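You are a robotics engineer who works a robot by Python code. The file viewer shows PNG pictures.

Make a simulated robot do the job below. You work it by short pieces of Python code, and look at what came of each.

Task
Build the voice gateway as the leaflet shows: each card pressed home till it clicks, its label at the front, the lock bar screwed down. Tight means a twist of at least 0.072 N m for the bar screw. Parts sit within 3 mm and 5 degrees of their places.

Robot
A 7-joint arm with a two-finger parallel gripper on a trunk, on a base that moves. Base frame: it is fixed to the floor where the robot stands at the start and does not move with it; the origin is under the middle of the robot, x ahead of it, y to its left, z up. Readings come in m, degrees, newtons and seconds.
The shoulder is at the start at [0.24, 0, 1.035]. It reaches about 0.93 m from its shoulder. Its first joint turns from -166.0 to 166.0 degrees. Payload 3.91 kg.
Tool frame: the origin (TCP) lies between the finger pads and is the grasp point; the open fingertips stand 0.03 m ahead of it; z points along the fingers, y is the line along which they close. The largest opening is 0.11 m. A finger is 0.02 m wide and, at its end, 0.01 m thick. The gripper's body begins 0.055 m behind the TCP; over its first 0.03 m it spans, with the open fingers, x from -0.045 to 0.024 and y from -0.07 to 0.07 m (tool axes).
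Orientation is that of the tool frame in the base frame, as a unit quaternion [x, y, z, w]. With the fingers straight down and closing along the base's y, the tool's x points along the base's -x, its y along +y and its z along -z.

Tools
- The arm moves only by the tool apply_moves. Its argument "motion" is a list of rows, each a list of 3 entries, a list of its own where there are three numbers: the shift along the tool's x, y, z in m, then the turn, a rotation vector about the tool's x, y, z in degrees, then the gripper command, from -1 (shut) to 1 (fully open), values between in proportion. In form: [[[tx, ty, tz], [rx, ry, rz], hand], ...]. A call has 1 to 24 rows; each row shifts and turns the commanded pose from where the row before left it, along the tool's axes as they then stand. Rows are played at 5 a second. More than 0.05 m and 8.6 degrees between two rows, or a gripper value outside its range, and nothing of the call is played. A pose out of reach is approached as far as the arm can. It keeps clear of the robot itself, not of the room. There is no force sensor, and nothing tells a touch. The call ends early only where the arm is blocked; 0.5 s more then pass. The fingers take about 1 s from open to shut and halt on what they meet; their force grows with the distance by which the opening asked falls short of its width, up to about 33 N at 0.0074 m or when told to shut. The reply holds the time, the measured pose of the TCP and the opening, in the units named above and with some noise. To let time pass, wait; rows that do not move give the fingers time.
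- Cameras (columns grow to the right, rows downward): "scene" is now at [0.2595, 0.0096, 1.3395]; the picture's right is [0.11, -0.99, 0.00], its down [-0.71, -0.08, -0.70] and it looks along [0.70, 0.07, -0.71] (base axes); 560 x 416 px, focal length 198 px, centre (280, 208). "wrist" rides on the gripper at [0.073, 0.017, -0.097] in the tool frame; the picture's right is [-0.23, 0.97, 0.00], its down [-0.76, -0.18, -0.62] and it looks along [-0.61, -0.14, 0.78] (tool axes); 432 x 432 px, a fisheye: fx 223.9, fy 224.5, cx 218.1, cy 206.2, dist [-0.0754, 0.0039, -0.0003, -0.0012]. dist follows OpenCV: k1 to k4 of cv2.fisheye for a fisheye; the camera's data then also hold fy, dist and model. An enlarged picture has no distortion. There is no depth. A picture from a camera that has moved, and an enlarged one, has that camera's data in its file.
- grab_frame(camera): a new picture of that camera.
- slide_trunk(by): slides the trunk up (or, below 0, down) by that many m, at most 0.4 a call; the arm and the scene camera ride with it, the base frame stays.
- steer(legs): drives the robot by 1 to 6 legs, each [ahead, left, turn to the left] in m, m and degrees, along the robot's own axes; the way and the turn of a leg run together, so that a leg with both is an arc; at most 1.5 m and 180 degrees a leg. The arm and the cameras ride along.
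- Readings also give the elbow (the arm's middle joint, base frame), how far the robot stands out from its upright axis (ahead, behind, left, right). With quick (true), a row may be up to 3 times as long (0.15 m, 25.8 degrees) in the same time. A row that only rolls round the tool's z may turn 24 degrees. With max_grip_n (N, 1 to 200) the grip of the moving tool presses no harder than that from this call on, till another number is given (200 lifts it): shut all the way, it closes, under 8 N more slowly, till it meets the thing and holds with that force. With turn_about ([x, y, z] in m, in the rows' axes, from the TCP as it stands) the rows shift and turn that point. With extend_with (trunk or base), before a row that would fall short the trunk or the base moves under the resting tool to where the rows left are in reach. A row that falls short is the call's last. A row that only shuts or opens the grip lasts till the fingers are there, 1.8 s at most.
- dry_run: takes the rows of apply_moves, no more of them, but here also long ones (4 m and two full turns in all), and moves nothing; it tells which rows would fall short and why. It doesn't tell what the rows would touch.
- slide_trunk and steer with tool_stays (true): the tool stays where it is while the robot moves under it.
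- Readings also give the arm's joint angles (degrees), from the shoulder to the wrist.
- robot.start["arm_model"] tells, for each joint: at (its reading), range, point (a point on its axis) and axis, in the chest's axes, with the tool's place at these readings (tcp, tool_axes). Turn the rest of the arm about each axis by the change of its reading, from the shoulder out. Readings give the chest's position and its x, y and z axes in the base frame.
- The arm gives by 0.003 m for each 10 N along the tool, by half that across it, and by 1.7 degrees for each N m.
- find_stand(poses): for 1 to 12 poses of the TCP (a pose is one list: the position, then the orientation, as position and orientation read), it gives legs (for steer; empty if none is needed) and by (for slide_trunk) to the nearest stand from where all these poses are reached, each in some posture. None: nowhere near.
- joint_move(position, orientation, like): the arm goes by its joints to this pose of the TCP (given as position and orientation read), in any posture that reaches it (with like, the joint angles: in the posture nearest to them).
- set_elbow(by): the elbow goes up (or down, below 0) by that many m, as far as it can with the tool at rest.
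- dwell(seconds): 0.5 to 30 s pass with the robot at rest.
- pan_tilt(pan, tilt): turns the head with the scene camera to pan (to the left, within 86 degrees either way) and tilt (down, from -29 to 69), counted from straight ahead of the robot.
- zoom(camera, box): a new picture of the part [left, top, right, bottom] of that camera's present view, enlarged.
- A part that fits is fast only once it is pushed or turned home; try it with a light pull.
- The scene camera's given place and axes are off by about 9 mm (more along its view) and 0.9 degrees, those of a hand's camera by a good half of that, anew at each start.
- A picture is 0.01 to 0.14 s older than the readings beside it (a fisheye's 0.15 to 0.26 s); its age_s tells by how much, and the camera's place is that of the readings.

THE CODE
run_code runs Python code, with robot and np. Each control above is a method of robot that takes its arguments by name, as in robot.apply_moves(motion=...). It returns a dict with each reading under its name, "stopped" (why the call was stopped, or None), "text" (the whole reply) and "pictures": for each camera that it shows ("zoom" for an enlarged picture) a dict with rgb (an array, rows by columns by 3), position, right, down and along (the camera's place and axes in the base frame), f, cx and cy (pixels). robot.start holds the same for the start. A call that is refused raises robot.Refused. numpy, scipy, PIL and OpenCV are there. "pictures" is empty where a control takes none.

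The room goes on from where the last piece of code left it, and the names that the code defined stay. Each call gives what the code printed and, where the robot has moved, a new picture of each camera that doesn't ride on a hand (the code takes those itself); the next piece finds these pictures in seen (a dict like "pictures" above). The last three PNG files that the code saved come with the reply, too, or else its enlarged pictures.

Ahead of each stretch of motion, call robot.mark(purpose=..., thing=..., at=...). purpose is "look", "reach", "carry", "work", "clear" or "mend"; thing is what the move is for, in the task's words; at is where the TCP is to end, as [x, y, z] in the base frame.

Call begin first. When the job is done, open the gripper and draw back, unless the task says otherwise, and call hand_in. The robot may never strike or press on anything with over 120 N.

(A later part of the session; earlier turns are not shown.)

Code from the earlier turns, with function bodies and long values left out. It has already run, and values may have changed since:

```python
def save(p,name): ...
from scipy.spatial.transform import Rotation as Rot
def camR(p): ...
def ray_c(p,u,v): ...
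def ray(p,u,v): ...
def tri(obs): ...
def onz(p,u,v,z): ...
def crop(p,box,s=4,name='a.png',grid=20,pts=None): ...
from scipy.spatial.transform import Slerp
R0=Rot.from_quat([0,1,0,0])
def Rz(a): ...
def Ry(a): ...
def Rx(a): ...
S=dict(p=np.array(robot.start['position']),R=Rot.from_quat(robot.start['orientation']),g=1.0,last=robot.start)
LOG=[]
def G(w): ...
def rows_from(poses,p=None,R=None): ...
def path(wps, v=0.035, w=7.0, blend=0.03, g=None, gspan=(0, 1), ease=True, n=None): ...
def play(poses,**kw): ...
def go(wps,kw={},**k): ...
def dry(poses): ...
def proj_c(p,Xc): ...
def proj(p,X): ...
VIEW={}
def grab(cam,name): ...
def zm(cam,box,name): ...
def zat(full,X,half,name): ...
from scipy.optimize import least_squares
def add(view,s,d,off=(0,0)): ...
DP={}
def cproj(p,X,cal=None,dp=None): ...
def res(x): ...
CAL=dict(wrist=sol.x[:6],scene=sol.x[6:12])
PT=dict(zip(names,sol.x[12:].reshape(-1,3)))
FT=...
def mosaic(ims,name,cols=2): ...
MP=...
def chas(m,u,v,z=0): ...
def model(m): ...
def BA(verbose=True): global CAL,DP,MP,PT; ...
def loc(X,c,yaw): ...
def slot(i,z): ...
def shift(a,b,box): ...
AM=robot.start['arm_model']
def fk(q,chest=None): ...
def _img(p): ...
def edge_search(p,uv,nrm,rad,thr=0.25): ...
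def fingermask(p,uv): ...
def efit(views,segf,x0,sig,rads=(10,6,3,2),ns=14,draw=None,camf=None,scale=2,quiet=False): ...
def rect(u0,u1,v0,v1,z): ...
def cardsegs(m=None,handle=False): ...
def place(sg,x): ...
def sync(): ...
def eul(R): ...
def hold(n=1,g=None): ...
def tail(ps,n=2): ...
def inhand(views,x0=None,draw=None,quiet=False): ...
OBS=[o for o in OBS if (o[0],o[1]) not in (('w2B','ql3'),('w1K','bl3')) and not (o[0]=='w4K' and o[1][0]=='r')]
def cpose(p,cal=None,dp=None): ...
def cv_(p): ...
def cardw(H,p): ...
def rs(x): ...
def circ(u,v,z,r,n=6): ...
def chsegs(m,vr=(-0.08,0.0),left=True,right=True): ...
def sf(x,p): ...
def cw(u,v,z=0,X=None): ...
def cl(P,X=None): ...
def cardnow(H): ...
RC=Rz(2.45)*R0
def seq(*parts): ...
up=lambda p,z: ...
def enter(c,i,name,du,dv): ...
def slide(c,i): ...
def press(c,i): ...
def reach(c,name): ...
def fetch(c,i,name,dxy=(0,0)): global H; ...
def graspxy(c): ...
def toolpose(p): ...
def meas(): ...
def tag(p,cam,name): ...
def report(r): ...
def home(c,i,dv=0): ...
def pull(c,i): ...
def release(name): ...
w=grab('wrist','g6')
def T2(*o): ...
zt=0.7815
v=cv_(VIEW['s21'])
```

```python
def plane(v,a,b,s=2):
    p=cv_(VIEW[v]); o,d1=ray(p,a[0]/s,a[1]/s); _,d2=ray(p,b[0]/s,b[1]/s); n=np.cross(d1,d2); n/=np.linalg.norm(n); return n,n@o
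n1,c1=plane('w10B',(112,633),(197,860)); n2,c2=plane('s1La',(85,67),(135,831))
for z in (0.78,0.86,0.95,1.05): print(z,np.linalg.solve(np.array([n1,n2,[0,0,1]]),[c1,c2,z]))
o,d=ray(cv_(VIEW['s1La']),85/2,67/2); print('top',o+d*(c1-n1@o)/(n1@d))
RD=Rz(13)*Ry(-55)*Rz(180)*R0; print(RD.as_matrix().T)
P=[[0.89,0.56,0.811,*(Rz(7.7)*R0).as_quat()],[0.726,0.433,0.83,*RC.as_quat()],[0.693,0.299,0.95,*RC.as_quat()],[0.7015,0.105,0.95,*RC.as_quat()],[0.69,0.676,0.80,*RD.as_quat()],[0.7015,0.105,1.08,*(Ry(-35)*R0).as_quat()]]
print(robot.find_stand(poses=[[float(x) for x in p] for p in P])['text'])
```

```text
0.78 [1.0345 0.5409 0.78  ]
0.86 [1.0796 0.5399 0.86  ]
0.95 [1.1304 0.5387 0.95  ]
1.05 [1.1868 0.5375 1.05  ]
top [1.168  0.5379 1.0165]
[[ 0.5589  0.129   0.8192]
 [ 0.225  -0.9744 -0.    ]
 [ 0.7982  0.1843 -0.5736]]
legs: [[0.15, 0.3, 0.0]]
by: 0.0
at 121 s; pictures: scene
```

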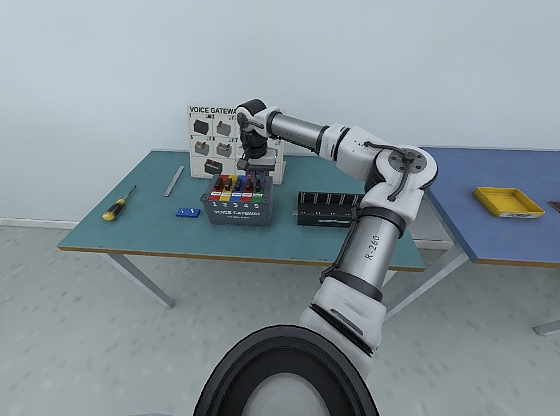

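```python
RNG=np.array(AM['range'])
def ik_path(q,poses,chest,steps=12):
    q=np.array(q,float); X,RT,J,_=fk(q,chest); Rc=Rot.from_matrix(RT); out=[]
    for p,R in poses:
        sl=Slerp([0,1],Rot.concatenate([Rc,R])); worst=1e9
        for s in np.linspace(0,1,steps+1)[1:]:
            pt=X+(np.array(p)-X)*s; Rt_=sl(s)
            for it in range(15):
                x,RT,J,pts=fk(q,chest); e=np.r_[pt-x,(Rt_*Rot.from_matrix(RT).inv()).as_rotvec()]
                Ji=J.T@np.linalg.inv(J@J.T+1e-5*np.eye(6)); mid=RNG.mean(1); hw=(RNG[:,1]-RNG[:,0])/2
                g=-((q-mid)/hw)**9*0.02*(it<8)
                q=q+np.degrees(Ji@e+(np.eye(7)-Ji@J)@g)
            worst=min(worst,np.minimum(q-RNG[:,0],RNG[:,1]-q).min())
        X=np.array(p,float);Rc=R; out.append((q.copy(),np.linalg.norm(e[:3]),worst,pts[3]))
    return out
hLp=cw(0,0.097); hRp=cw(0,-0.097); print(hLp,hRp)
def drv(h,a): 
    R=Rz(a)*Ry(-35)*R0; return (h+[0,0,0.17],R)
for b in ((0.10,0.32),(0.15,0.30),(0.06,0.33)):
    ch=np.array([0.14+b[0],b[1],1.035]); print(b)
    poses=[([0.89,0.56,0.811],Rz(7.7)*R0),([0.70,0.23,0.94],Rz(-87.5)*R0),([0.726,0.433,0.83],RC),(hLp+[0,0,0.04],RC),(hRp+[0,0,0.04],RC),([0.70,0.45,1.0],Rz(-90)*Ry(-20)*R0),([0.69,0.676,0.80],RD),([0.69,0.6,1.05],RD),([0.69,0.45,1.1],Rz(-70)*Ry(-35)*R0),drv(hLp,-40),drv(hLp,45),drv(hLp,-60),drv(hRp,45),drv(hRp,-60)]
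    for (q,e,w,el),n in zip(ik_path(S['last']['joint angles'],poses,ch),'bar place screw hL hR via grab lift via dL-40 dL45 dL-60 dR45 dR-60'.split()): print('  ',n,q.round(0),round(e,4),round(w),el.round(2))
```

```text
[0.6931 0.2989 0.9064] [0.7015 0.1051 0.9064]
(0.1, 0.32)
   bar [  15.   94.  -98.   79.  -84.   83. -125.] 0.0 20 [0.7  0.26 1.06]
   place [ 81. 108. -80. 127. -70.  87. -46.] 0.0 16 [ 0.43 -0.01  1.15]
   screw [  45.   96.  -93.  124.  -87.   84. -104.] 0.0 17 [0.62 0.09 1.07]
   hL [  70.  102.  -75.  129.  -71.   93. -122.] 0.0 18 [0.49 0.   1.12]
   hR [  90.   99.  -77.  117.  -76.   97. -154.] 0.0 18 [ 0.37 -0.03  1.1 ]
   via [ 35. 121. -84. 116. -62. 102. -10.] 0.0 3 [0.61 0.17 1.23]
   grab [   0.   95. -113.  127. -149.   96.  121.] 0.0 5 [0.7  0.35 1.05]
   lift [  23.  113.  -73.  136. -116.   97.  102.] 0.0 10 [0.66 0.22 1.18]
   via [ 31. 125. -73. 113. -67. 121. -27.] 0.0 -6 [0.61 0.2  1.25]
   dL-40 [ 68. 115. -57. 135. -83. 107. -70.] 0.0 -5 [0.49 0.03 1.2 ]
   dL45 [  75.   84.  -46.  132.  -72.   92. -165.] 0.0 7 [ 0.46 -0.02  1.02]
   dL-60 [ 65. 124. -64. 130. -76. 108. -53.] 0.0 0 [0.49 0.07 1.25]
   dR45 [  88.   77.  -44.  113.  -71.  104. -196.] 0.0 -24 [ 0.38 -0.04  0.98]
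   dR-60 [ 91. 109. -62. 127. -93. 106. -84.] 0.0 -16 [ 0.37 -0.02  1.17]
(0.15, 0.3)
   bar [  16.   95.  -98.   89.  -85.   82. -116.] 0.0 19 [0.74 0.23 1.06]
   place [ 85. 107. -76. 136. -68.  87. -40.] 0.0 11 [ 0.46 -0.04  1.15]
   screw [ 44.  96. -93. 131. -87.  84. -95.] 0.0 10 [0.67 0.08 1.07]
   hL [  72.  101.  -72.  138.  -69.   93. -114.] 0.0 9 [ 0.53 -0.02  1.12]
   hR [  96.   98.  -74.  127.  -74.   98. -150.] 0.0 9 [ 0.38 -0.06  1.09]
   via [ 34. 123. -81. 122. -58. 100.  -2.] 0.0 1 [0.66 0.16 1.24]
   grab [  -9.   98. -115.  127. -143.  100.  130.] 0.0 4 [0.74 0.39 1.07]
   lift [  15.  116.  -72.  138. -111.  103.  110.] 0.0 8 [0.71 0.25 1.2 ]
   via [ 27. 125. -70. 117. -60. 123. -16.] 0.0 -8 [0.66 0.2  1.25]
   dL-40 [ 67. 115. -51. 141. -75. 110. -62.] 0.0 -6 [0.54 0.02 1.21]
   dL45 [  75.   82.  -40.  140.  -69.   95. -157.] 0.0 1 [ 0.51 -0.04  1.01]
   dL-60 [ 67. 127. -58. 136. -68. 108. -46.] 0.0 -3 [0.53 0.06 1.26]
   dR45 [  90.   73.  -39.  121.  -68.  108. -190.] 0.0 -18 [ 0.41 -0.05  0.96]
   dR-60 [ 97. 111. -56. 135. -86. 104. -80.] 0.0 -11 [ 0.38 -0.03  1.18]
(0.06, 0.33)
   bar [  13.   93.  -98.   69.  -84.   84. -132.] 0.0 20 [0.66 0.28 1.05]
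   place [ 76. 108. -83. 119. -71.  87. -49.] 0.0 16 [0.42 0.01 1.15]
   screw [  45.   96.  -94.  117.  -86.   84. -111.] 0.0 17 [0.58 0.1  1.07]
   hL [  68.  103.  -78.  122.  -73.   93. -126.] 0.0 21 [0.47 0.02 1.12]
   hR [  85.  100.  -80.  109.  -77.   96. -157.] 0.0 15 [ 0.37 -0.02  1.1 ]
   via [ 35. 120. -86. 110. -66. 103. -16.] 0.0 4 [0.57 0.18 1.22]
   grab [   6.   93. -111.  124. -152.   92.  115.] 0.0 6 [0.66 0.33 1.04]
   lift [  27.  111.  -74.  133. -119.   93.   96.] 0.0 13 [0.61 0.21 1.17]
   via [ 31. 125. -77. 108. -72. 120. -34.] 0.0 -5 [0.57 0.21 1.25]
   dL-40 [ 67. 114. -62. 130. -88. 105. -75.] 0.0 -4 [0.46 0.05 1.2 ]
   dL45 [  74.   86.  -50.  126.  -75.   90. -170.] 0.0 2 [ 0.43 -0.01  1.03]
   dL-60 [ 62. 122. -68. 124. -81. 109. -57.] 0.0 2 [0.47 0.08 1.23]
   dR45 [  85.   80.  -47.  106.  -73.  101. -200.] 0.0 -28 [ 0.36 -0.02  1.  ]
   dR-60 [ 85. 108. -65. 120. -97. 106. -87.] 0.0 -19 [ 0.36 -0.    1.16]
at 121 s; pictures: none, as the robot has not moved
```

```python
release('green POWER card')
go([(up(S['p'],0.995),RC)],v=0.025)
zm('wrist',[95,50,235,190],'e1R'); zm('wrist',[225,35,395,205],'e1L')
robot.mark(purpose='reach',thing='lock bar',at=[0.89,0.56,0.811])
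def base_of(r): return np.array(r['robot x, y, heading'],float)
def drive(legs):
    b0=base_of(S['last']); r=robot.steer(legs=legs); b1=base_of(r); print(r['text'])
    Q=Rz(b1[2]-b0[2]); S['p']=np.r_[b1[:2],0]+Q.apply(S['p']-np.r_[b0[:2],0]); S['R']=Q*S['R']; S['last']=r
    LOG.append((S['p'].copy(),S['R'].as_quat(),{k:v for k,v in r.items() if k!='pictures'})); report(r); return r
drive([[0.06,0.31,0.0]])
w=grab('wrist','f1'); crop(w,[0,0,432,432],2,'a.png',grid=0);
```

```text
t 122.0 stop None tcp [0.759  0.133  0.9382] d(mm) [-0.5 -3.3  0.2] drot [-0.08 -0.03  0.15] w 0.0263 q [33.2, 105.4, -88.7, 93.0, -74.7, 90.6, -122.5]
t 123.2 stop None tcp [0.7595 0.1353 0.9927] d(mm) [ 0.  -1.  -2.3] drot [-0.01 -0.09  0.15] w 0.0264 q [32.4, 109.1, -84.8, 89.4, -70.9, 95.1, -123.8]
t: 126.2
position: [0.8148, 0.4489, 0.9929]
orientation: [-0.025, 1.0, -0.001, 0.0]
gripper_width: 0.0264
joint angles: [32.4, 109.1, -84.8, 89.4, -71.0, 95.1, -123.9]
elbow: [0.6001, 0.1591, 1.1576]
trunk travel left (down, up): [-0.549, 0.133]
robot x, y, heading: [0.056, 0.3113, 0.3]
stands out: [0.809, 0.34, 0.34, 0.34]
chest position: [0.197, 0.3104, 1.0348]
chest axes: [[1.0, 0.0061, 0.0], [-0.0061, 1.0, 0.0006], [0.0, -0.0006, 1.0]]
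head pan, tilt: [6.1, 45.3]
t 126.2 stop None tcp [0.8161 0.4482 0.9926] d(mm) [ 4.1 -3.7 -2.4] drot [-0.01 -0.21  0.04] w 0.0264 q [32.4, 109.1, -84.8, 89.4, -71.0, 95.1, -123.9]
at 126 s; pictures: scene, a.png
```

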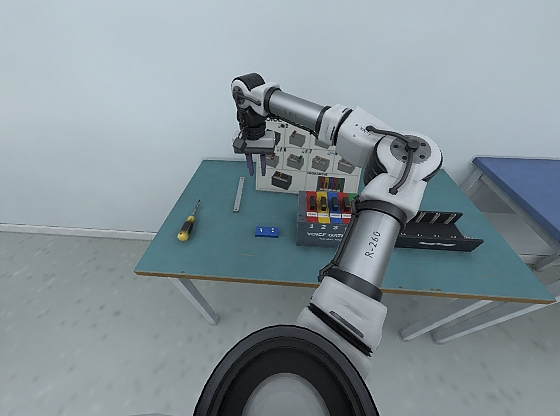

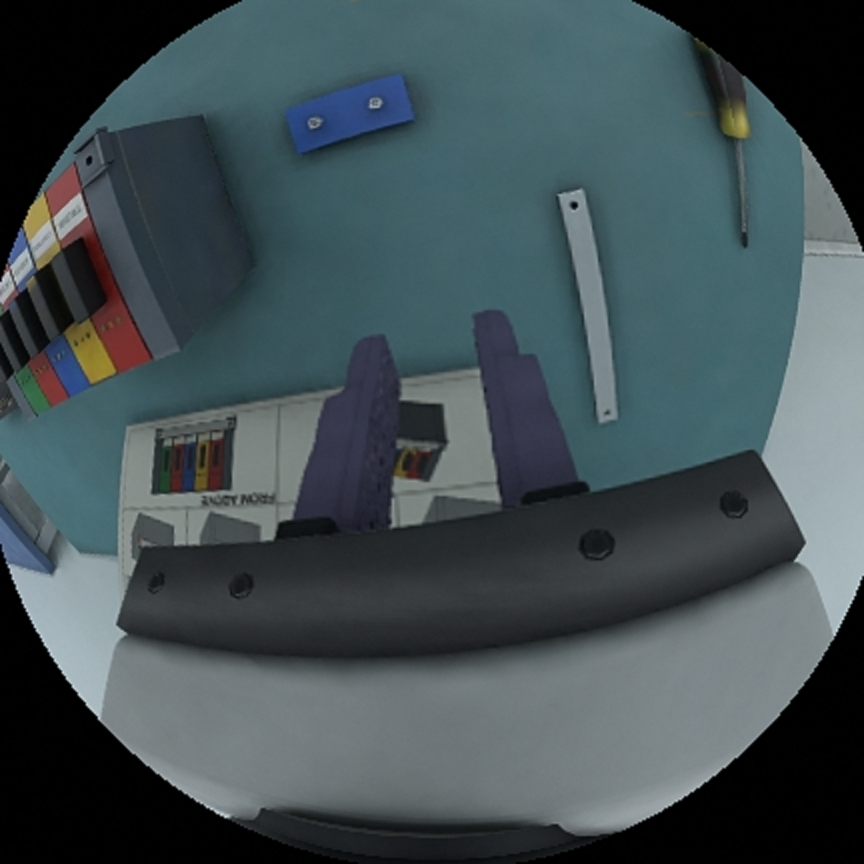

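```python
S['p']=np.array([0.8155,0.4495,0.9937])
zm('wrist',[138,20,210,92],'f1S'); zm('wrist',[245,85,375,215],'f1B'); zm('wrist',[15,45,135,190],'f1C'); zm('wrist',[315,10,425,130],'f1D')
s=grab('scene','sf1'); zm('scene',[150,185,243,254],'sf1D'); zm('scene',[215,190,308,259],'sf1S'); zm('scene',[270,180,363,249],'sf1C')
mosaic([crop(VIEW['f1S'],[0,0,432,432],2,None,grid=40,pts=cproj(VIEW['f1S'],[PT['scA'],PT['scB']])),crop(VIEW['f1B'],[0,0,432,432],2,None,grid=40,pts=cproj(VIEW['f1B'],[PT['barA'],PT['barB']]))],'a.png')
mosaic([crop(VIEW['f1C'],[0,0,432,432],2,None,grid=40,pts=cproj(VIEW['f1C'],[hLp,PT['cbL']])),crop(VIEW['f1D'],[0,0,432,432],2,None,grid=40)],'b.png')
mosaic([crop(VIEW['sf1D'],[60,0,400,416],2,None,grid=40),crop(VIEW['sf1S'],[200,180,420,320],4,None,grid=20)],'c.png')
```

```text
at 126 s; pictures: a.png, b.png, c.png
```

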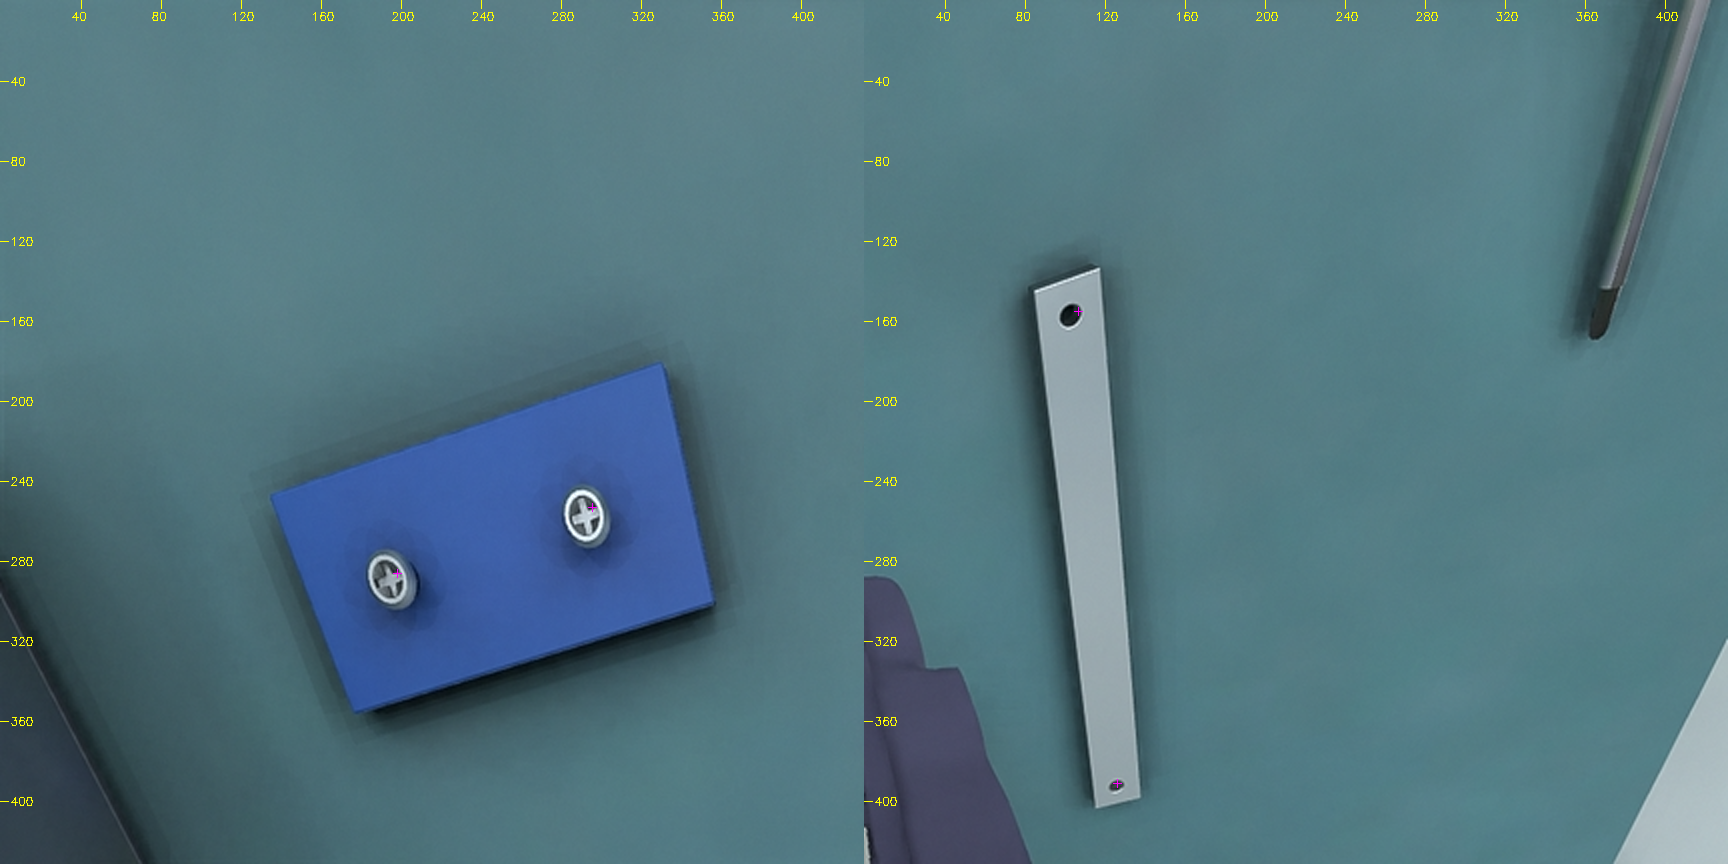

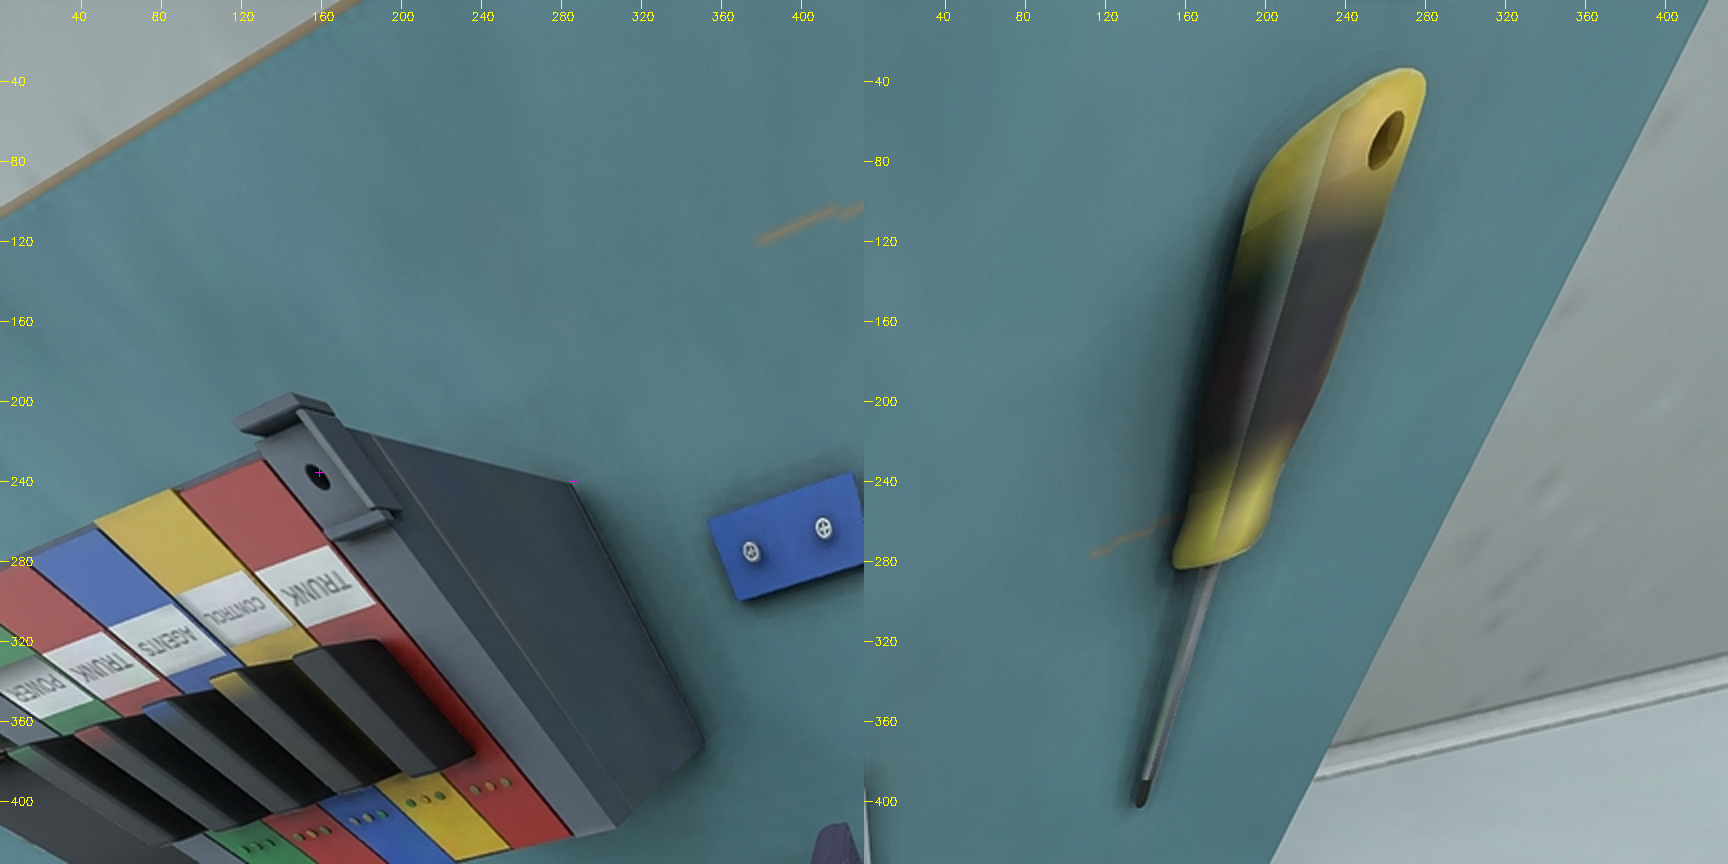

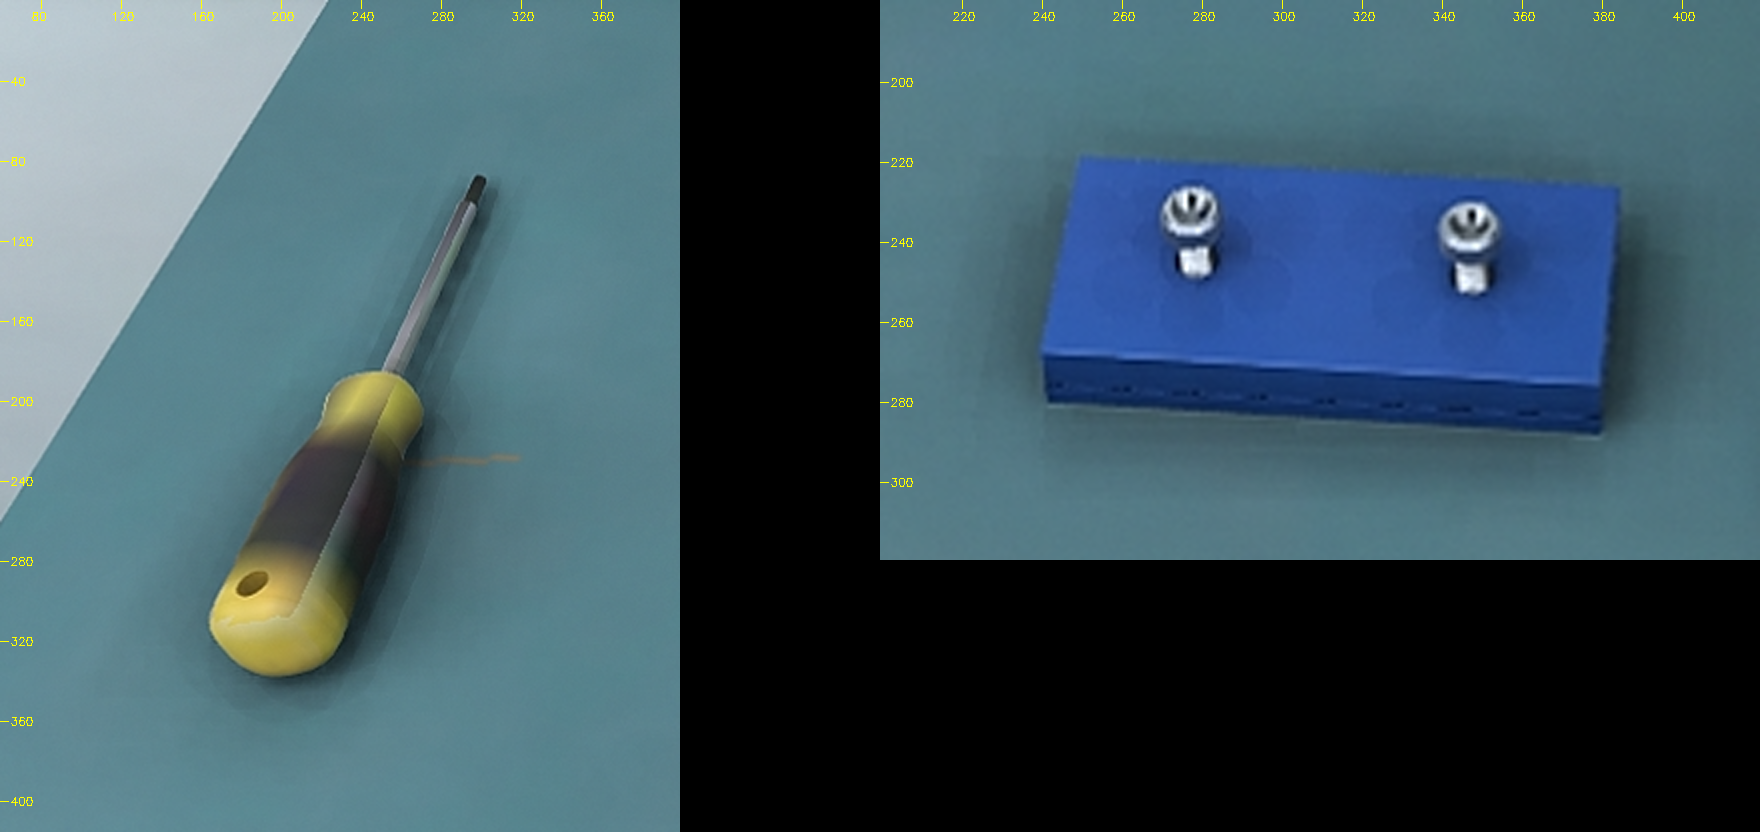

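```python
add('f1S',2,dict(scA=(584,515),scB=(388,579),h1=(271,496),h2=(662,363),h3=(714,603),h4=(356,712)))
add('w10L',2,dict(h1=(343,399),h2=(565,333),h3=(554,450),h4=(349,506)))
add('f1B',2,dict(barA=(1071-864,315),barB=(1116-864,786)))
add('w10B',2,dict(barA=(272,379),barB=(224,706)))
add('f1C',2,dict(hL=(318,477),tBLo=(617,827),scA=(823,527),scB=(751,551)))
add('g6hR',2,dict(hR=(541,531)))
add('w20hL',2,dict(hL=(431,664)))
import inspect
def BA(verbose=True):
    global CAL,DP,PT,MP
    key=lambda v:(VIEW[v]['cam'],VIEW[v]['stand'] if VIEW[v]['cam']=='wrist' else tuple(np.round(VIEW[v]['position'],2)))
    mk=list(MP); mn=list(model(MP))
    names=sorted({o[1] for o in OBS if o[1] not in mn and len({key(x[0]) for x in OBS if x[1]==o[1]})>1})
    st=sorted({VIEW[o[0]]['stand'] for o in OBS if VIEW[o[0]]['cam']=='wrist'})
    X0=[PT[k] if k in PT else tri([(cv_(VIEW[v]),a,b) for v,kk,a,b in OBS if kk==k])[0] for k in names]
    alln=names+mn; byv={}
    for v,k,a,b in OBS:
        if k in alln: byv.setdefault(v,[]).append((alln.index(k),a,b))
    byv={v:(np.array([i for i,_,_ in l]),np.array([[a,b] for _,a,b in l])) for v,l in byv.items()}
    n1=12+len(mk); n0=n1+6*len(st)
    def res(x):
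        cal=dict(wrist=x[:6],scene=x[6:12]); m=dict(zip(mk,x[12:n1])); dp=dict(zip(st,x[n1:n0].reshape(-1,6))); P=np.r_[x[n0:].reshape(-1,3),np.array(list(model(m).values()))]; r=[]
        for v,(ii,uv) in byv.items(): r.append((cproj(VIEW[v],P[ii],cal,dp)-uv).ravel()/0.7)
        for v,s,w,a,b in FT:
            p=VIEW[v]; X=p['tp']+Rot.from_quat(p['tq']).apply([m['tipx'],s*(w/2+m['tipy']),m['tipz']])
            r.append((cproj(p,X,cal,{})[0]-[a,b])/(0.7 if p['cam']=='wrist' else 2.5))
        r+=[x[:3]/0.003,x[3:6]/0.006,x[6:9]/0.006,x[9:12]/0.01,[(m['tipx']-0.009)/0.001,(m['tipz']-0.03)/0.0007,(m['P']-0.034)/0.00002,(m['Hh']-0.097)/0.00005,(m['L']-0.132)/0.0001]]
        for d in dp.values(): r+=[d[:3]/0.0008,d[3:]/0.0012]
        return np.concatenate(r)
    sol=least_squares(res,np.r_[CAL['wrist'],CAL['scene'],list(MP.values()),np.zeros(6*len(st)),np.concatenate(X0)],loss='soft_l1',x_scale=0.01)
    x=sol.x; CAL=dict(wrist=x[:6],scene=x[6:12]); MP=dict(zip(mk,x[12:n1])); DP=dict(zip(st,x[n1:n0].reshape(-1,6))); PT=dict(zip(names,x[n0:].reshape(-1,3))); PT.update(model(MP))
    print(CAL,'rms',np.sqrt(np.mean(sol.fun**2))); print(DP); print({k:round(float(v),4) for k,v in MP.items()})
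    print('sd',np.sqrt(np.diag(np.linalg.inv(sol.jac.T@sol.jac)))[:6])
    for v,k,a,b in OBS:
        if k in PT:
            e=cproj(VIEW[v],PT[k])[0]-[a,b]
            if np.linalg.norm(e)>2: print('out',v,k,e)
BA()
for k in ('scA','scB','barA','barB','h1','h2','h3','h4','hL','hR'): print(k,PT[k])
for n in ('w10K','y2K','b2K','q2K'): print(n,inhand([n],np.array([-0.003 if n=='w10K' else 0,0.0003,-0.0325,0,0,0]),quiet=True))
```

```text
{'wrist': array([-0.0001, -0.0003,  0.0039,  0.0008,  0.0033,  0.015 ]), 'scene': array([ 0.0018, -0.0003, -0.0036, -0.0127, -0.0045, -0.0015])} rms 0.7006228929026007
{0: array([-0.0002, -0.0001, -0.0005, -0.0005,  0.0003,  0.0008]), 1: array([-0.0015, -0.0001,  0.0006,  0.0017, -0.0005, -0.0021]), 2: array([ 0.0006, -0.    ,  0.0007, -0.0001, -0.0002,  0.0001]), 5: array([-0.001 ,  0.0004, -0.0008,  0.0002,  0.0004, -0.0002]), 13: array([ 0.0009,  0.    , -0.0002, -0.0008, -0.0005,  0.0001]), 23: array([ 0.001 , -0.0006, -0.    , -0.    , -0.    ,  0.    ]), 57: array([ 0.0001, -0.0004,  0.0002, -0.    ,  0.    ,  0.0001]), 60: array([-0.0004,  0.0012, -0.0001,  0.0003,  0.0006,  0.0002])}
{'cx': 0.6966, 'cy': 0.2009, 'cz': 0.9083, 'cyaw': 0.0444, 'Hh': 0.097, 'uF': 0.0119, 'uB': 0.1038, 'uW': 0.1085, 'zR': -0.0036, 'v0': 0.0079, 'P': 0.034, 'm': 0.0047, 'uT': 0.1251, 'vi': 0.0859, 'vo': 0.1077, 'kyaw': 0.0417, 'kz': 0.9071, 'L': 0.132, 'W': 0.0325, 'tipx': 0.0091, 'tipy': 0.0013, 'tipz': 0.0299, 'yx': 0.7753, 'yy': -0.0289, 'rx': 0.7777, 'ry': -0.0788, 'gx': 0.7798, 'gy': -0.1292, 'qx': 0.782, 'qy': -0.1788, 'bx': 0.7842, 'by': -0.2287}
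sd [0.0003 0.001  0.0022 0.0014 0.0015 0.0017]
out w2A yFR [ 1.9807 -0.3631]
out w2K yBL [-2.1976 -0.3219]
out w10R W3R [-1.1785  1.9194]
scA [0.7243 0.4317 0.8039]
scB [0.7261 0.3919 0.804 ]
barA [0.8182 0.5491 0.7874]
barB [1.0107 0.5737 0.7881]
h1 [0.7094 0.3715 0.7916]
h2 [0.7061 0.4507 0.7927]
h3 [0.7415 0.4523 0.7913]
h4 [0.7447 0.3732 0.7913]
hL [0.6923 0.2977 0.9083]
hR [0.7009 0.104  0.9083]
w10K [-0.0039  0.0001 -0.0312 -0.015  -0.0978 -0.009 ]
y2K [-0.0002  0.0002 -0.0309  0.1     0.7873  0.015 ]
b2K [-0.0014  0.0001 -0.0308  0.0062  0.5344 -0.0113]
q2K [-0.0015  0.0001 -0.0308  0.0008 -0.1543 -0.1055]
at 126 s; pictures: none, as the robot has not moved
```

```python
XC=np.array([MP['cx'],MP['cy'],MP['cz'],np.degrees(MP['cyaw'])]); hLp=cw(0,0.097); hRp=cw(0,-0.097)
BM=dict(L=0.214,W=0.018,T=0.006,hr=0.0027)
def barsegs(m=None,u0=-1,u1=1,holes=(-1,1)):
    m=m or BM; a,b=max(-m['L']/2,u0),min(m['L']/2,u1); w=m['W']/2
    s=[[(a,-w,0),(b,-w,0)],[(a,w,0),(b,w,0)]]
    if u0<=-m['L']/2: s.append([(a,-w,0),(a,w,0)])
    if u1>=m['L']/2: s.append([(b,-w,0),(b,w,0)])
    for h in holes: s+=circ(h*0.097,0,0,m['hr'],8)
    return np.array(s,float)
bc=(PT['barA']+PT['barB'])/2
xb=efit(['f1B'],lambda x,p:place(barsegs(dict(BM,L=x[4],W=x[5],hr=x[6])),np.r_[x[:3],0,0,x[3]]),[*bc,7.3,0.214,0.018,0.0027],[.002,.002,.002,.5,.002,.001,.0005],rads=(5,3,2),draw='a.png'); print(xb)
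a=zm('scene',[200,165,293,234],'sf1B'); u,v=cproj(a,PT['barA'])[0].astype(int)
c1=crop(a,[u-30,v-25,u+30,v+35],10,None,grid=10,pts=cproj(a,place(np.array([[(-0.107,s*0.009,0),(-0.107,s*0.009,-0.006)] for s in (-1,1)]),np.r_[bc,0,0,7.3]).reshape(-1,3)))
a=VIEW['sf1C']; u,v=cproj(a,hLp)[0].astype(int)
c2=crop(a,[u-30,v-25,u+30,v+35],10,None,grid=10,pts=cproj(a,[cw(uu,0.097+vv,z) for uu,vv,z in ((0,0,0),(0.010,0,0),(0.010,0,0.004),(0.010,0,0.008))]))
mosaic([c1,c2],'b.png')
for n,o in dict(backrim_in=(('w20hL',381,806,2),('f1C',328,537,2)),frontrim_in=(('w20hL',335,530,2),('f1C',237,421,2)),frontrim_out=(('w20hL',556,454,2),('f1C',293,395,2)),backrim_out=(('w20hL',577,776,2),('f1C',393,521,2))).items():
    X,e=T2(*o); print(n,cl(X),e)
```

```text
efit n 280 of 280 med 0.15 sd [0.0001 0.0001 0.0001 0.0225 0.0002 0.0001 0.    ]
[0.9147 0.5598 0.7886 7.4431 0.2147 0.0194 0.0029]
backrim_in [0.0116 0.0889 0.0031] [0.0004, 0.0004]
frontrim_in [-0.013   0.0894  0.0024] [0.0001, 0.0001]
frontrim_out [-0.0129  0.1105  0.0034] [0.0002, 0.0002]
backrim_out [0.0136 0.1111 0.0022] [0.0002, 0.0002]
at 126 s; pictures: a.png, b.png
```

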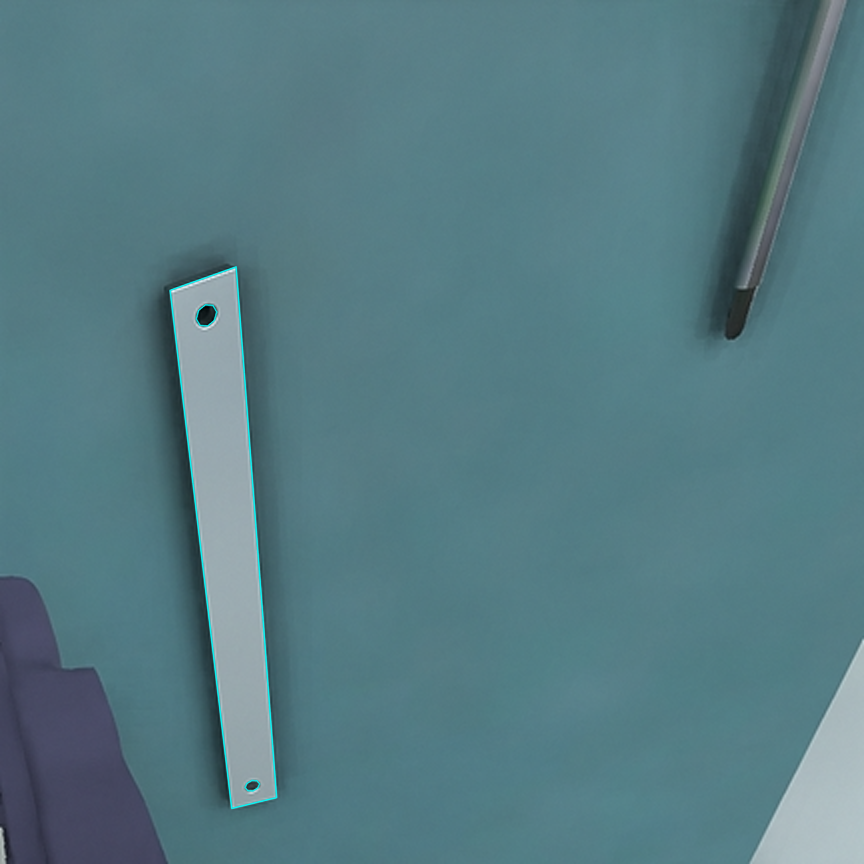

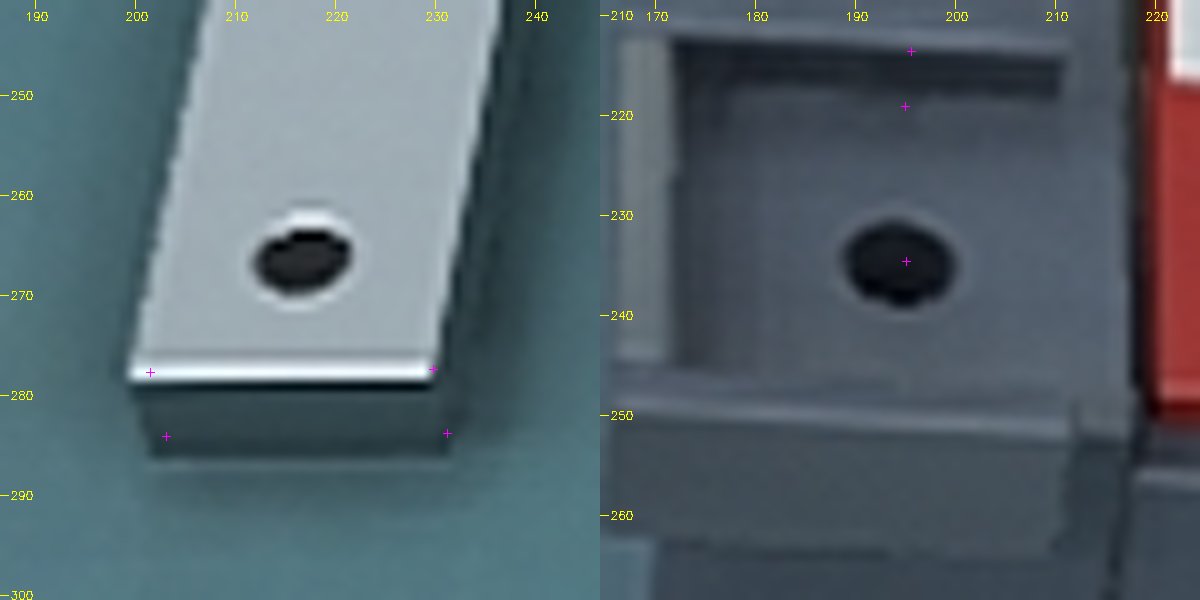

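```python
BM.update(L=0.2147,W=0.0194,hr=0.0029,T=0.008)
RB=Rz(7.35)*R0; tg=np.array([0.9145,0.5612,0.8115])
robot.mark(purpose='reach',thing='lock bar',at=[float(v) for v in tg])
ps=seq(([(np.array([0.905,0.555,0.90]),RB),(up(tg,0.85),RB)],dict(v=0.032,blend=0.04,g=G(0.04),gspan=(0,0.5))),([(up(tg,0.826),RB)],dict(n=5,ease=False)),(None,dict(n=1)))
play(ps)
def settle():
    r=robot.dwell(seconds=0.5); S['last']=r; LOG.append((S['p'].copy(),S['R'].as_quat(),{k:v for k,v in r.items() if k!='pictures'})); report(r)
settle()
w=grab('wrist','f2'); zm('wrist',[130,20,310,200],'f2A'); zm('wrist',[160,140,290,270],'f2B')
xb=efit(['f2A','f2B'],lambda x,p:place(barsegs(),np.r_[x[:3],0,0,x[3]]),[*bc,7.4],[.002,.002,.002,.5],rads=(10,5,3,2),draw='a.png'); print(xb,'rel tcp',(xb[:3]-S['m'])*1000,eul(S['mR']))
```

```text
t 129.4 stop None tcp [0.912  0.5599 0.8274] d(mm) [-2.5 -1.3  1.4] drot [-0.32 -0.19 -0.12] w 0.0405 q [6.8, 94.0, -97.8, 57.7, -82.7, 85.7, -136.5]
t 129.9 stop None tcp [0.9118 0.56   0.8274] d(mm) [-2.7 -1.2  1.4] drot [-0.31 -0.18 -0.11] w 0.0405 q [6.8, 94.0, -97.8, 57.7, -82.7, 85.7, -136.5]
efit n 218 of 560 med 0.37 sd [0.     0.     0.     0.0142]
[0.9128 0.5624 0.789  7.46  ] rel tcp [  0.9252   2.4271 -38.4186] [-0.33 -0.14  7.24]
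at 130 s; pictures: scene, a.png
```

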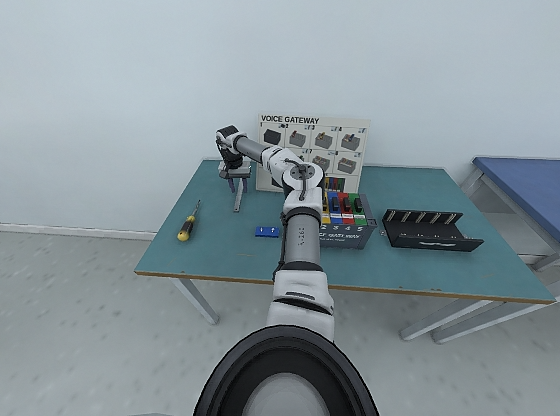

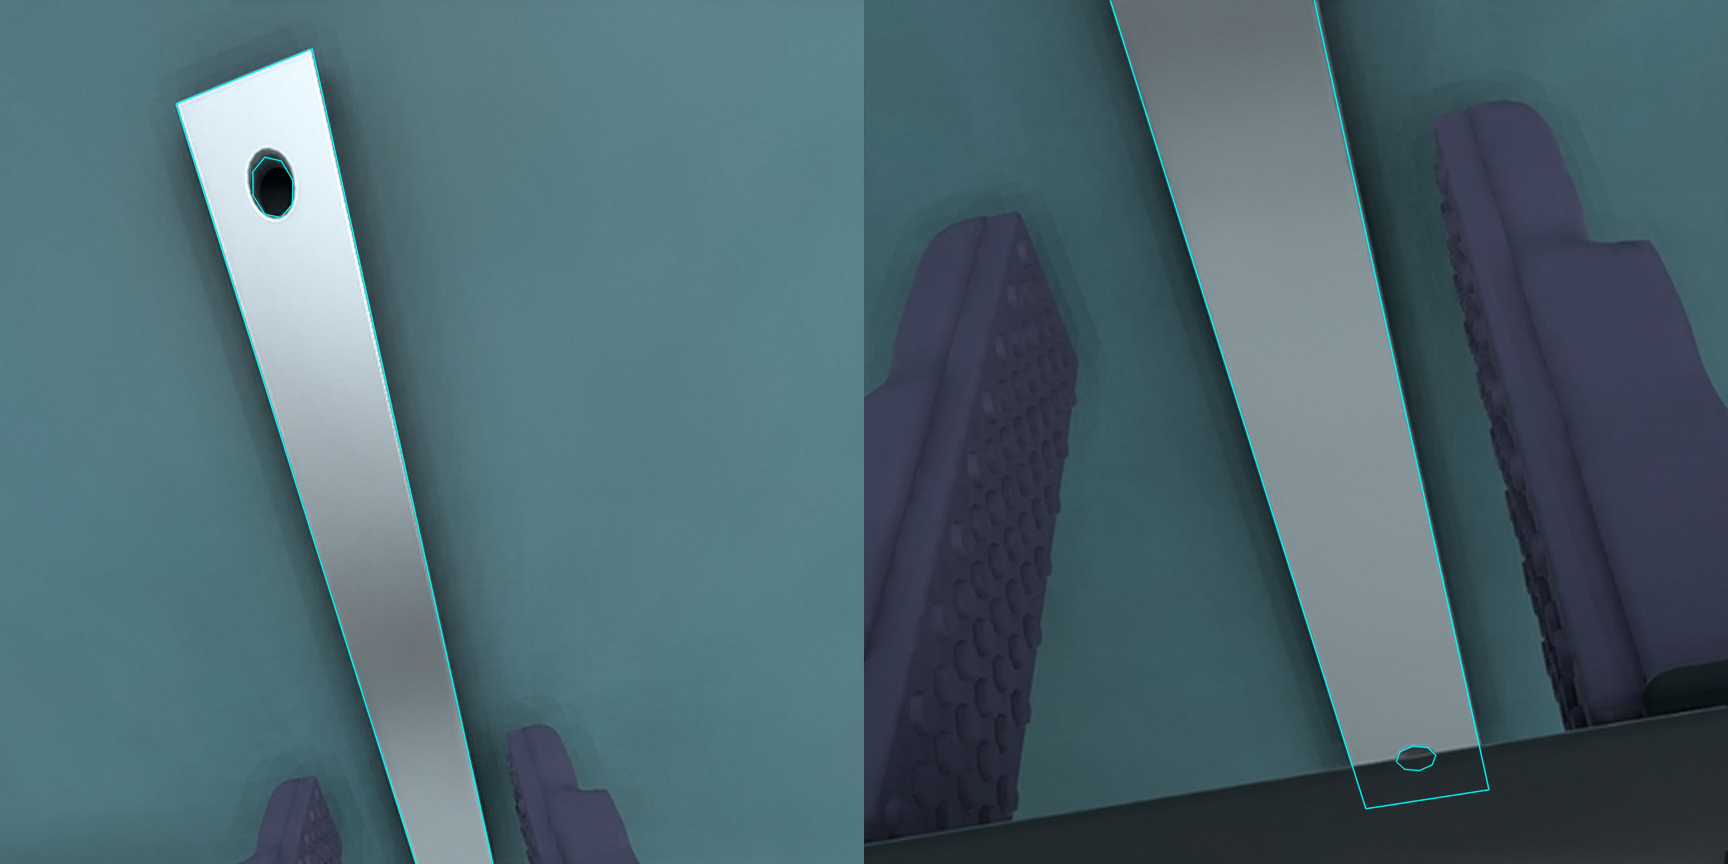

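```python
S['p']=S['p']+[-0.0015,-0.0005,0.0007]; S['R']=Rot.from_rotvec([-0.2,-0.15,-0.1],degrees=True)*S['R']
RB=Rz(7.45)*R0
tg=S['p']+[0.0006,0.002,-0.015]
play(path([(tg,RB)],n=4,ease=False)+[(tg,RB,S['g']),(tg,RB,-1.0)])
zm('wrist',[130,20,310,200],'f3A')
robot.mark(purpose='carry',thing='lock bar',at=[0.697,0.201,0.939])
play([(tg+[0,0,z],RB,-1.0) for z in (0.003,0.010,0.022)])
zm('wrist',[130,20,310,200],'f4A'); zm('wrist',[160,140,290,270],'f4B')
def intool(sg,x,p):
    tp,TR=toolpose(p); B=TR*R0.inv(); return B.apply(place(sg,x).reshape(-1,3)).reshape(-1,2,3)+tp
HB=efit(['f4A','f4B'],lambda x,p:intool(barsegs(u1=0.085,holes=()),x,p),[0,0,-0.0235,0,0,0],[.003,.001,.002,.2,.5,.5],rads=(10,5,3,2),draw='a.png'); print(HB)
print(shift(VIEW['f3A'],VIEW['f4A'],[115,60,160,125]))
```

```text
t 132.0 stop None tcp [0.9141 0.5631 0.8108] d(mm) [ 0.5  0.4 -0.9] drot [ 0.17 -0.08  0.28] w 0.0187 q [6.2, 92.6, -98.2, 56.7, -83.2, 84.4, -137.5]
t 133.0 stop None tcp [0.9148 0.5634 0.833 ] d(mm) [ 1.2  0.7 -0.7] drot [ 0.27 -0.05  0.31] w 0.0187 q [6.4, 94.2, -97.4, 56.8, -82.3, 86.0, -137.5]
efit n 35 of 84 med 0.25 sd [0.0002 0.0001 0.0005 0.1995 0.3719 0.0784]
[-0.0012  0.     -0.0222 -0.0039 -0.2712 -0.2119]
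(array([-0.2268,  0.3984], dtype=float32), 0.9682472262118015)
at 133 s; pictures: scene, a.png
```

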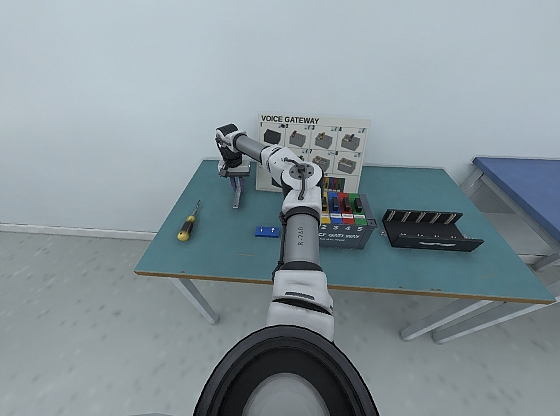

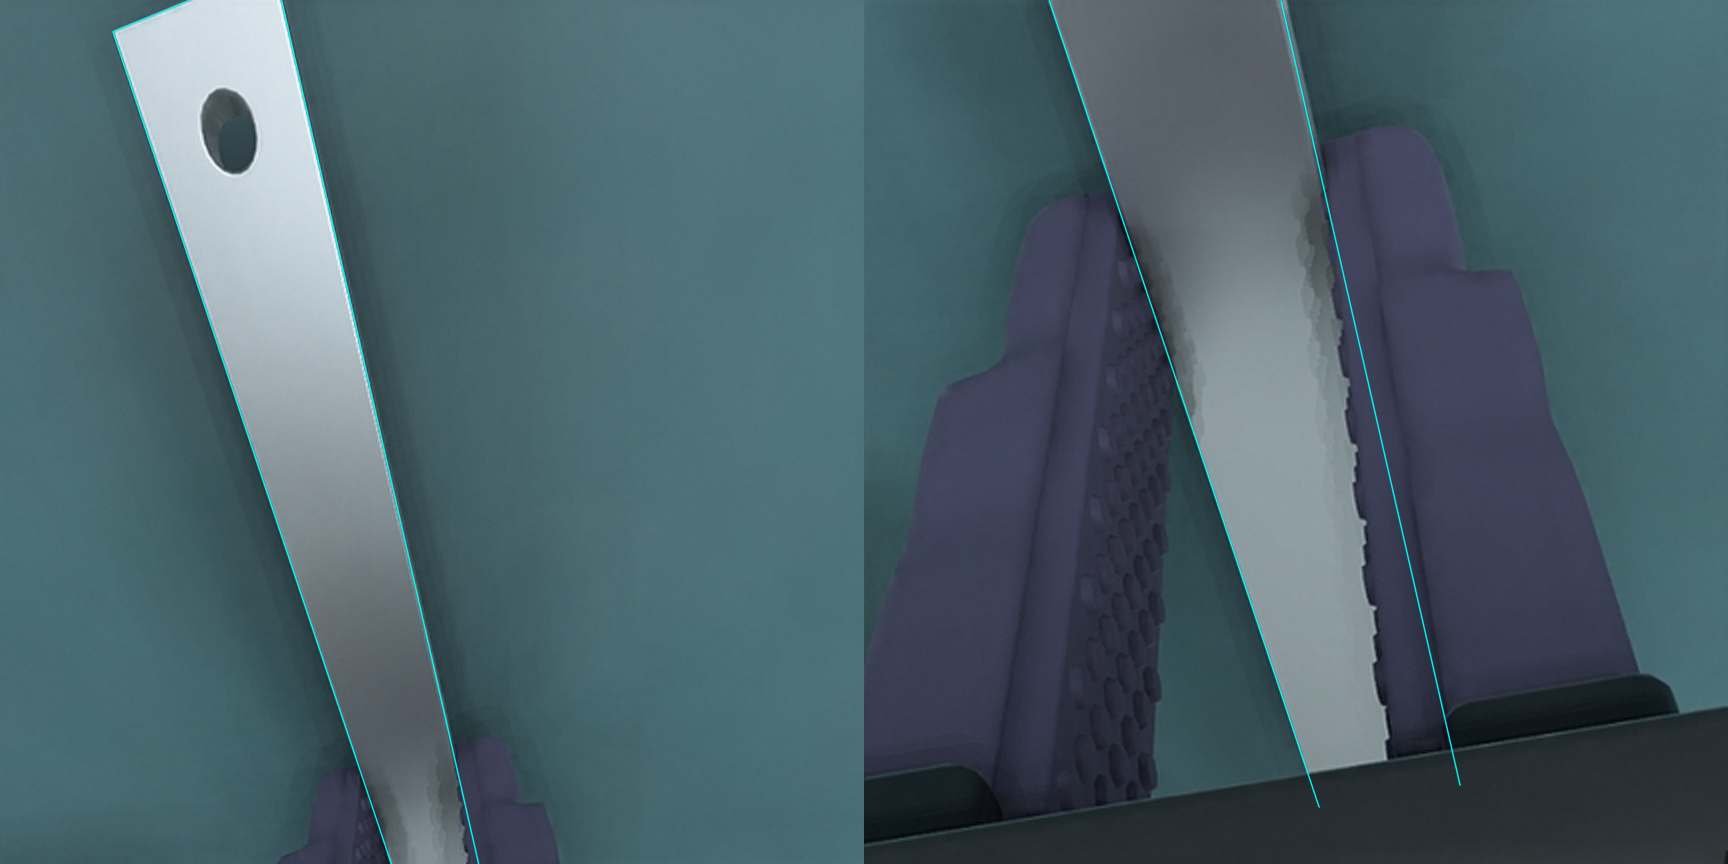

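```python
S['R']=Rot.from_rotvec([0.15,0.0,0.15],degrees=True)*S['R']
RP=Rz(XC[3]-90-HB[5])*R0
tg=cw(0,0)-Rz(XC[3]-90).apply([HB[0],HB[1],0]); tg[2]=XC[2]+0.004+0.008+0.0302
ps=seq(([([0.87,0.545,0.92],Rz(0)*R0),([0.76,0.40,0.99],Rz(-50)*R0),(up(tg+[0,0.01,0],0.99),RP),(up(tg,0.968),RP)],dict(v=0.032,blend=0.04)),([(tg,RP)],dict(n=5,ease=False)),(None,dict(n=1)))
dry(ps); play(ps); settle()
w=grab('wrist','f5'); crop(w,[0,0,432,432],2,'a.png',grid=0)
zm('wrist',[130,5,280,155],'f5A'); crop(VIEW['f5A'],[0,0,432,432],2,'b.png',grid=40)
s=grab('scene','sf5'); a=zat(cv_(s),cw(0,0,0),35,'sf5C'); crop(a,[0,0,560,416],2,'c.png',grid=0);
```

```text
every row is in reach
t 138.4 stop None tcp [0.6983 0.1997 0.9523] d(mm) [1.7 0.  1.8] drot [-0.26 -0.13  0.16] w 0.0187 q [77.5, 108.6, -81.6, 117.6, -70.0, 88.7, -51.4]
t 138.9 stop None tcp [0.6984 0.1998 0.9524] d(mm) [1.8 0.1 1.9] drot [-0.26 -0.13  0.15] w 0.0187 q [77.5, 108.6, -81.6, 117.6, -70.0, 88.7, -51.4]
at 139 s; pictures: scene, a.png, b.png, c.png
```

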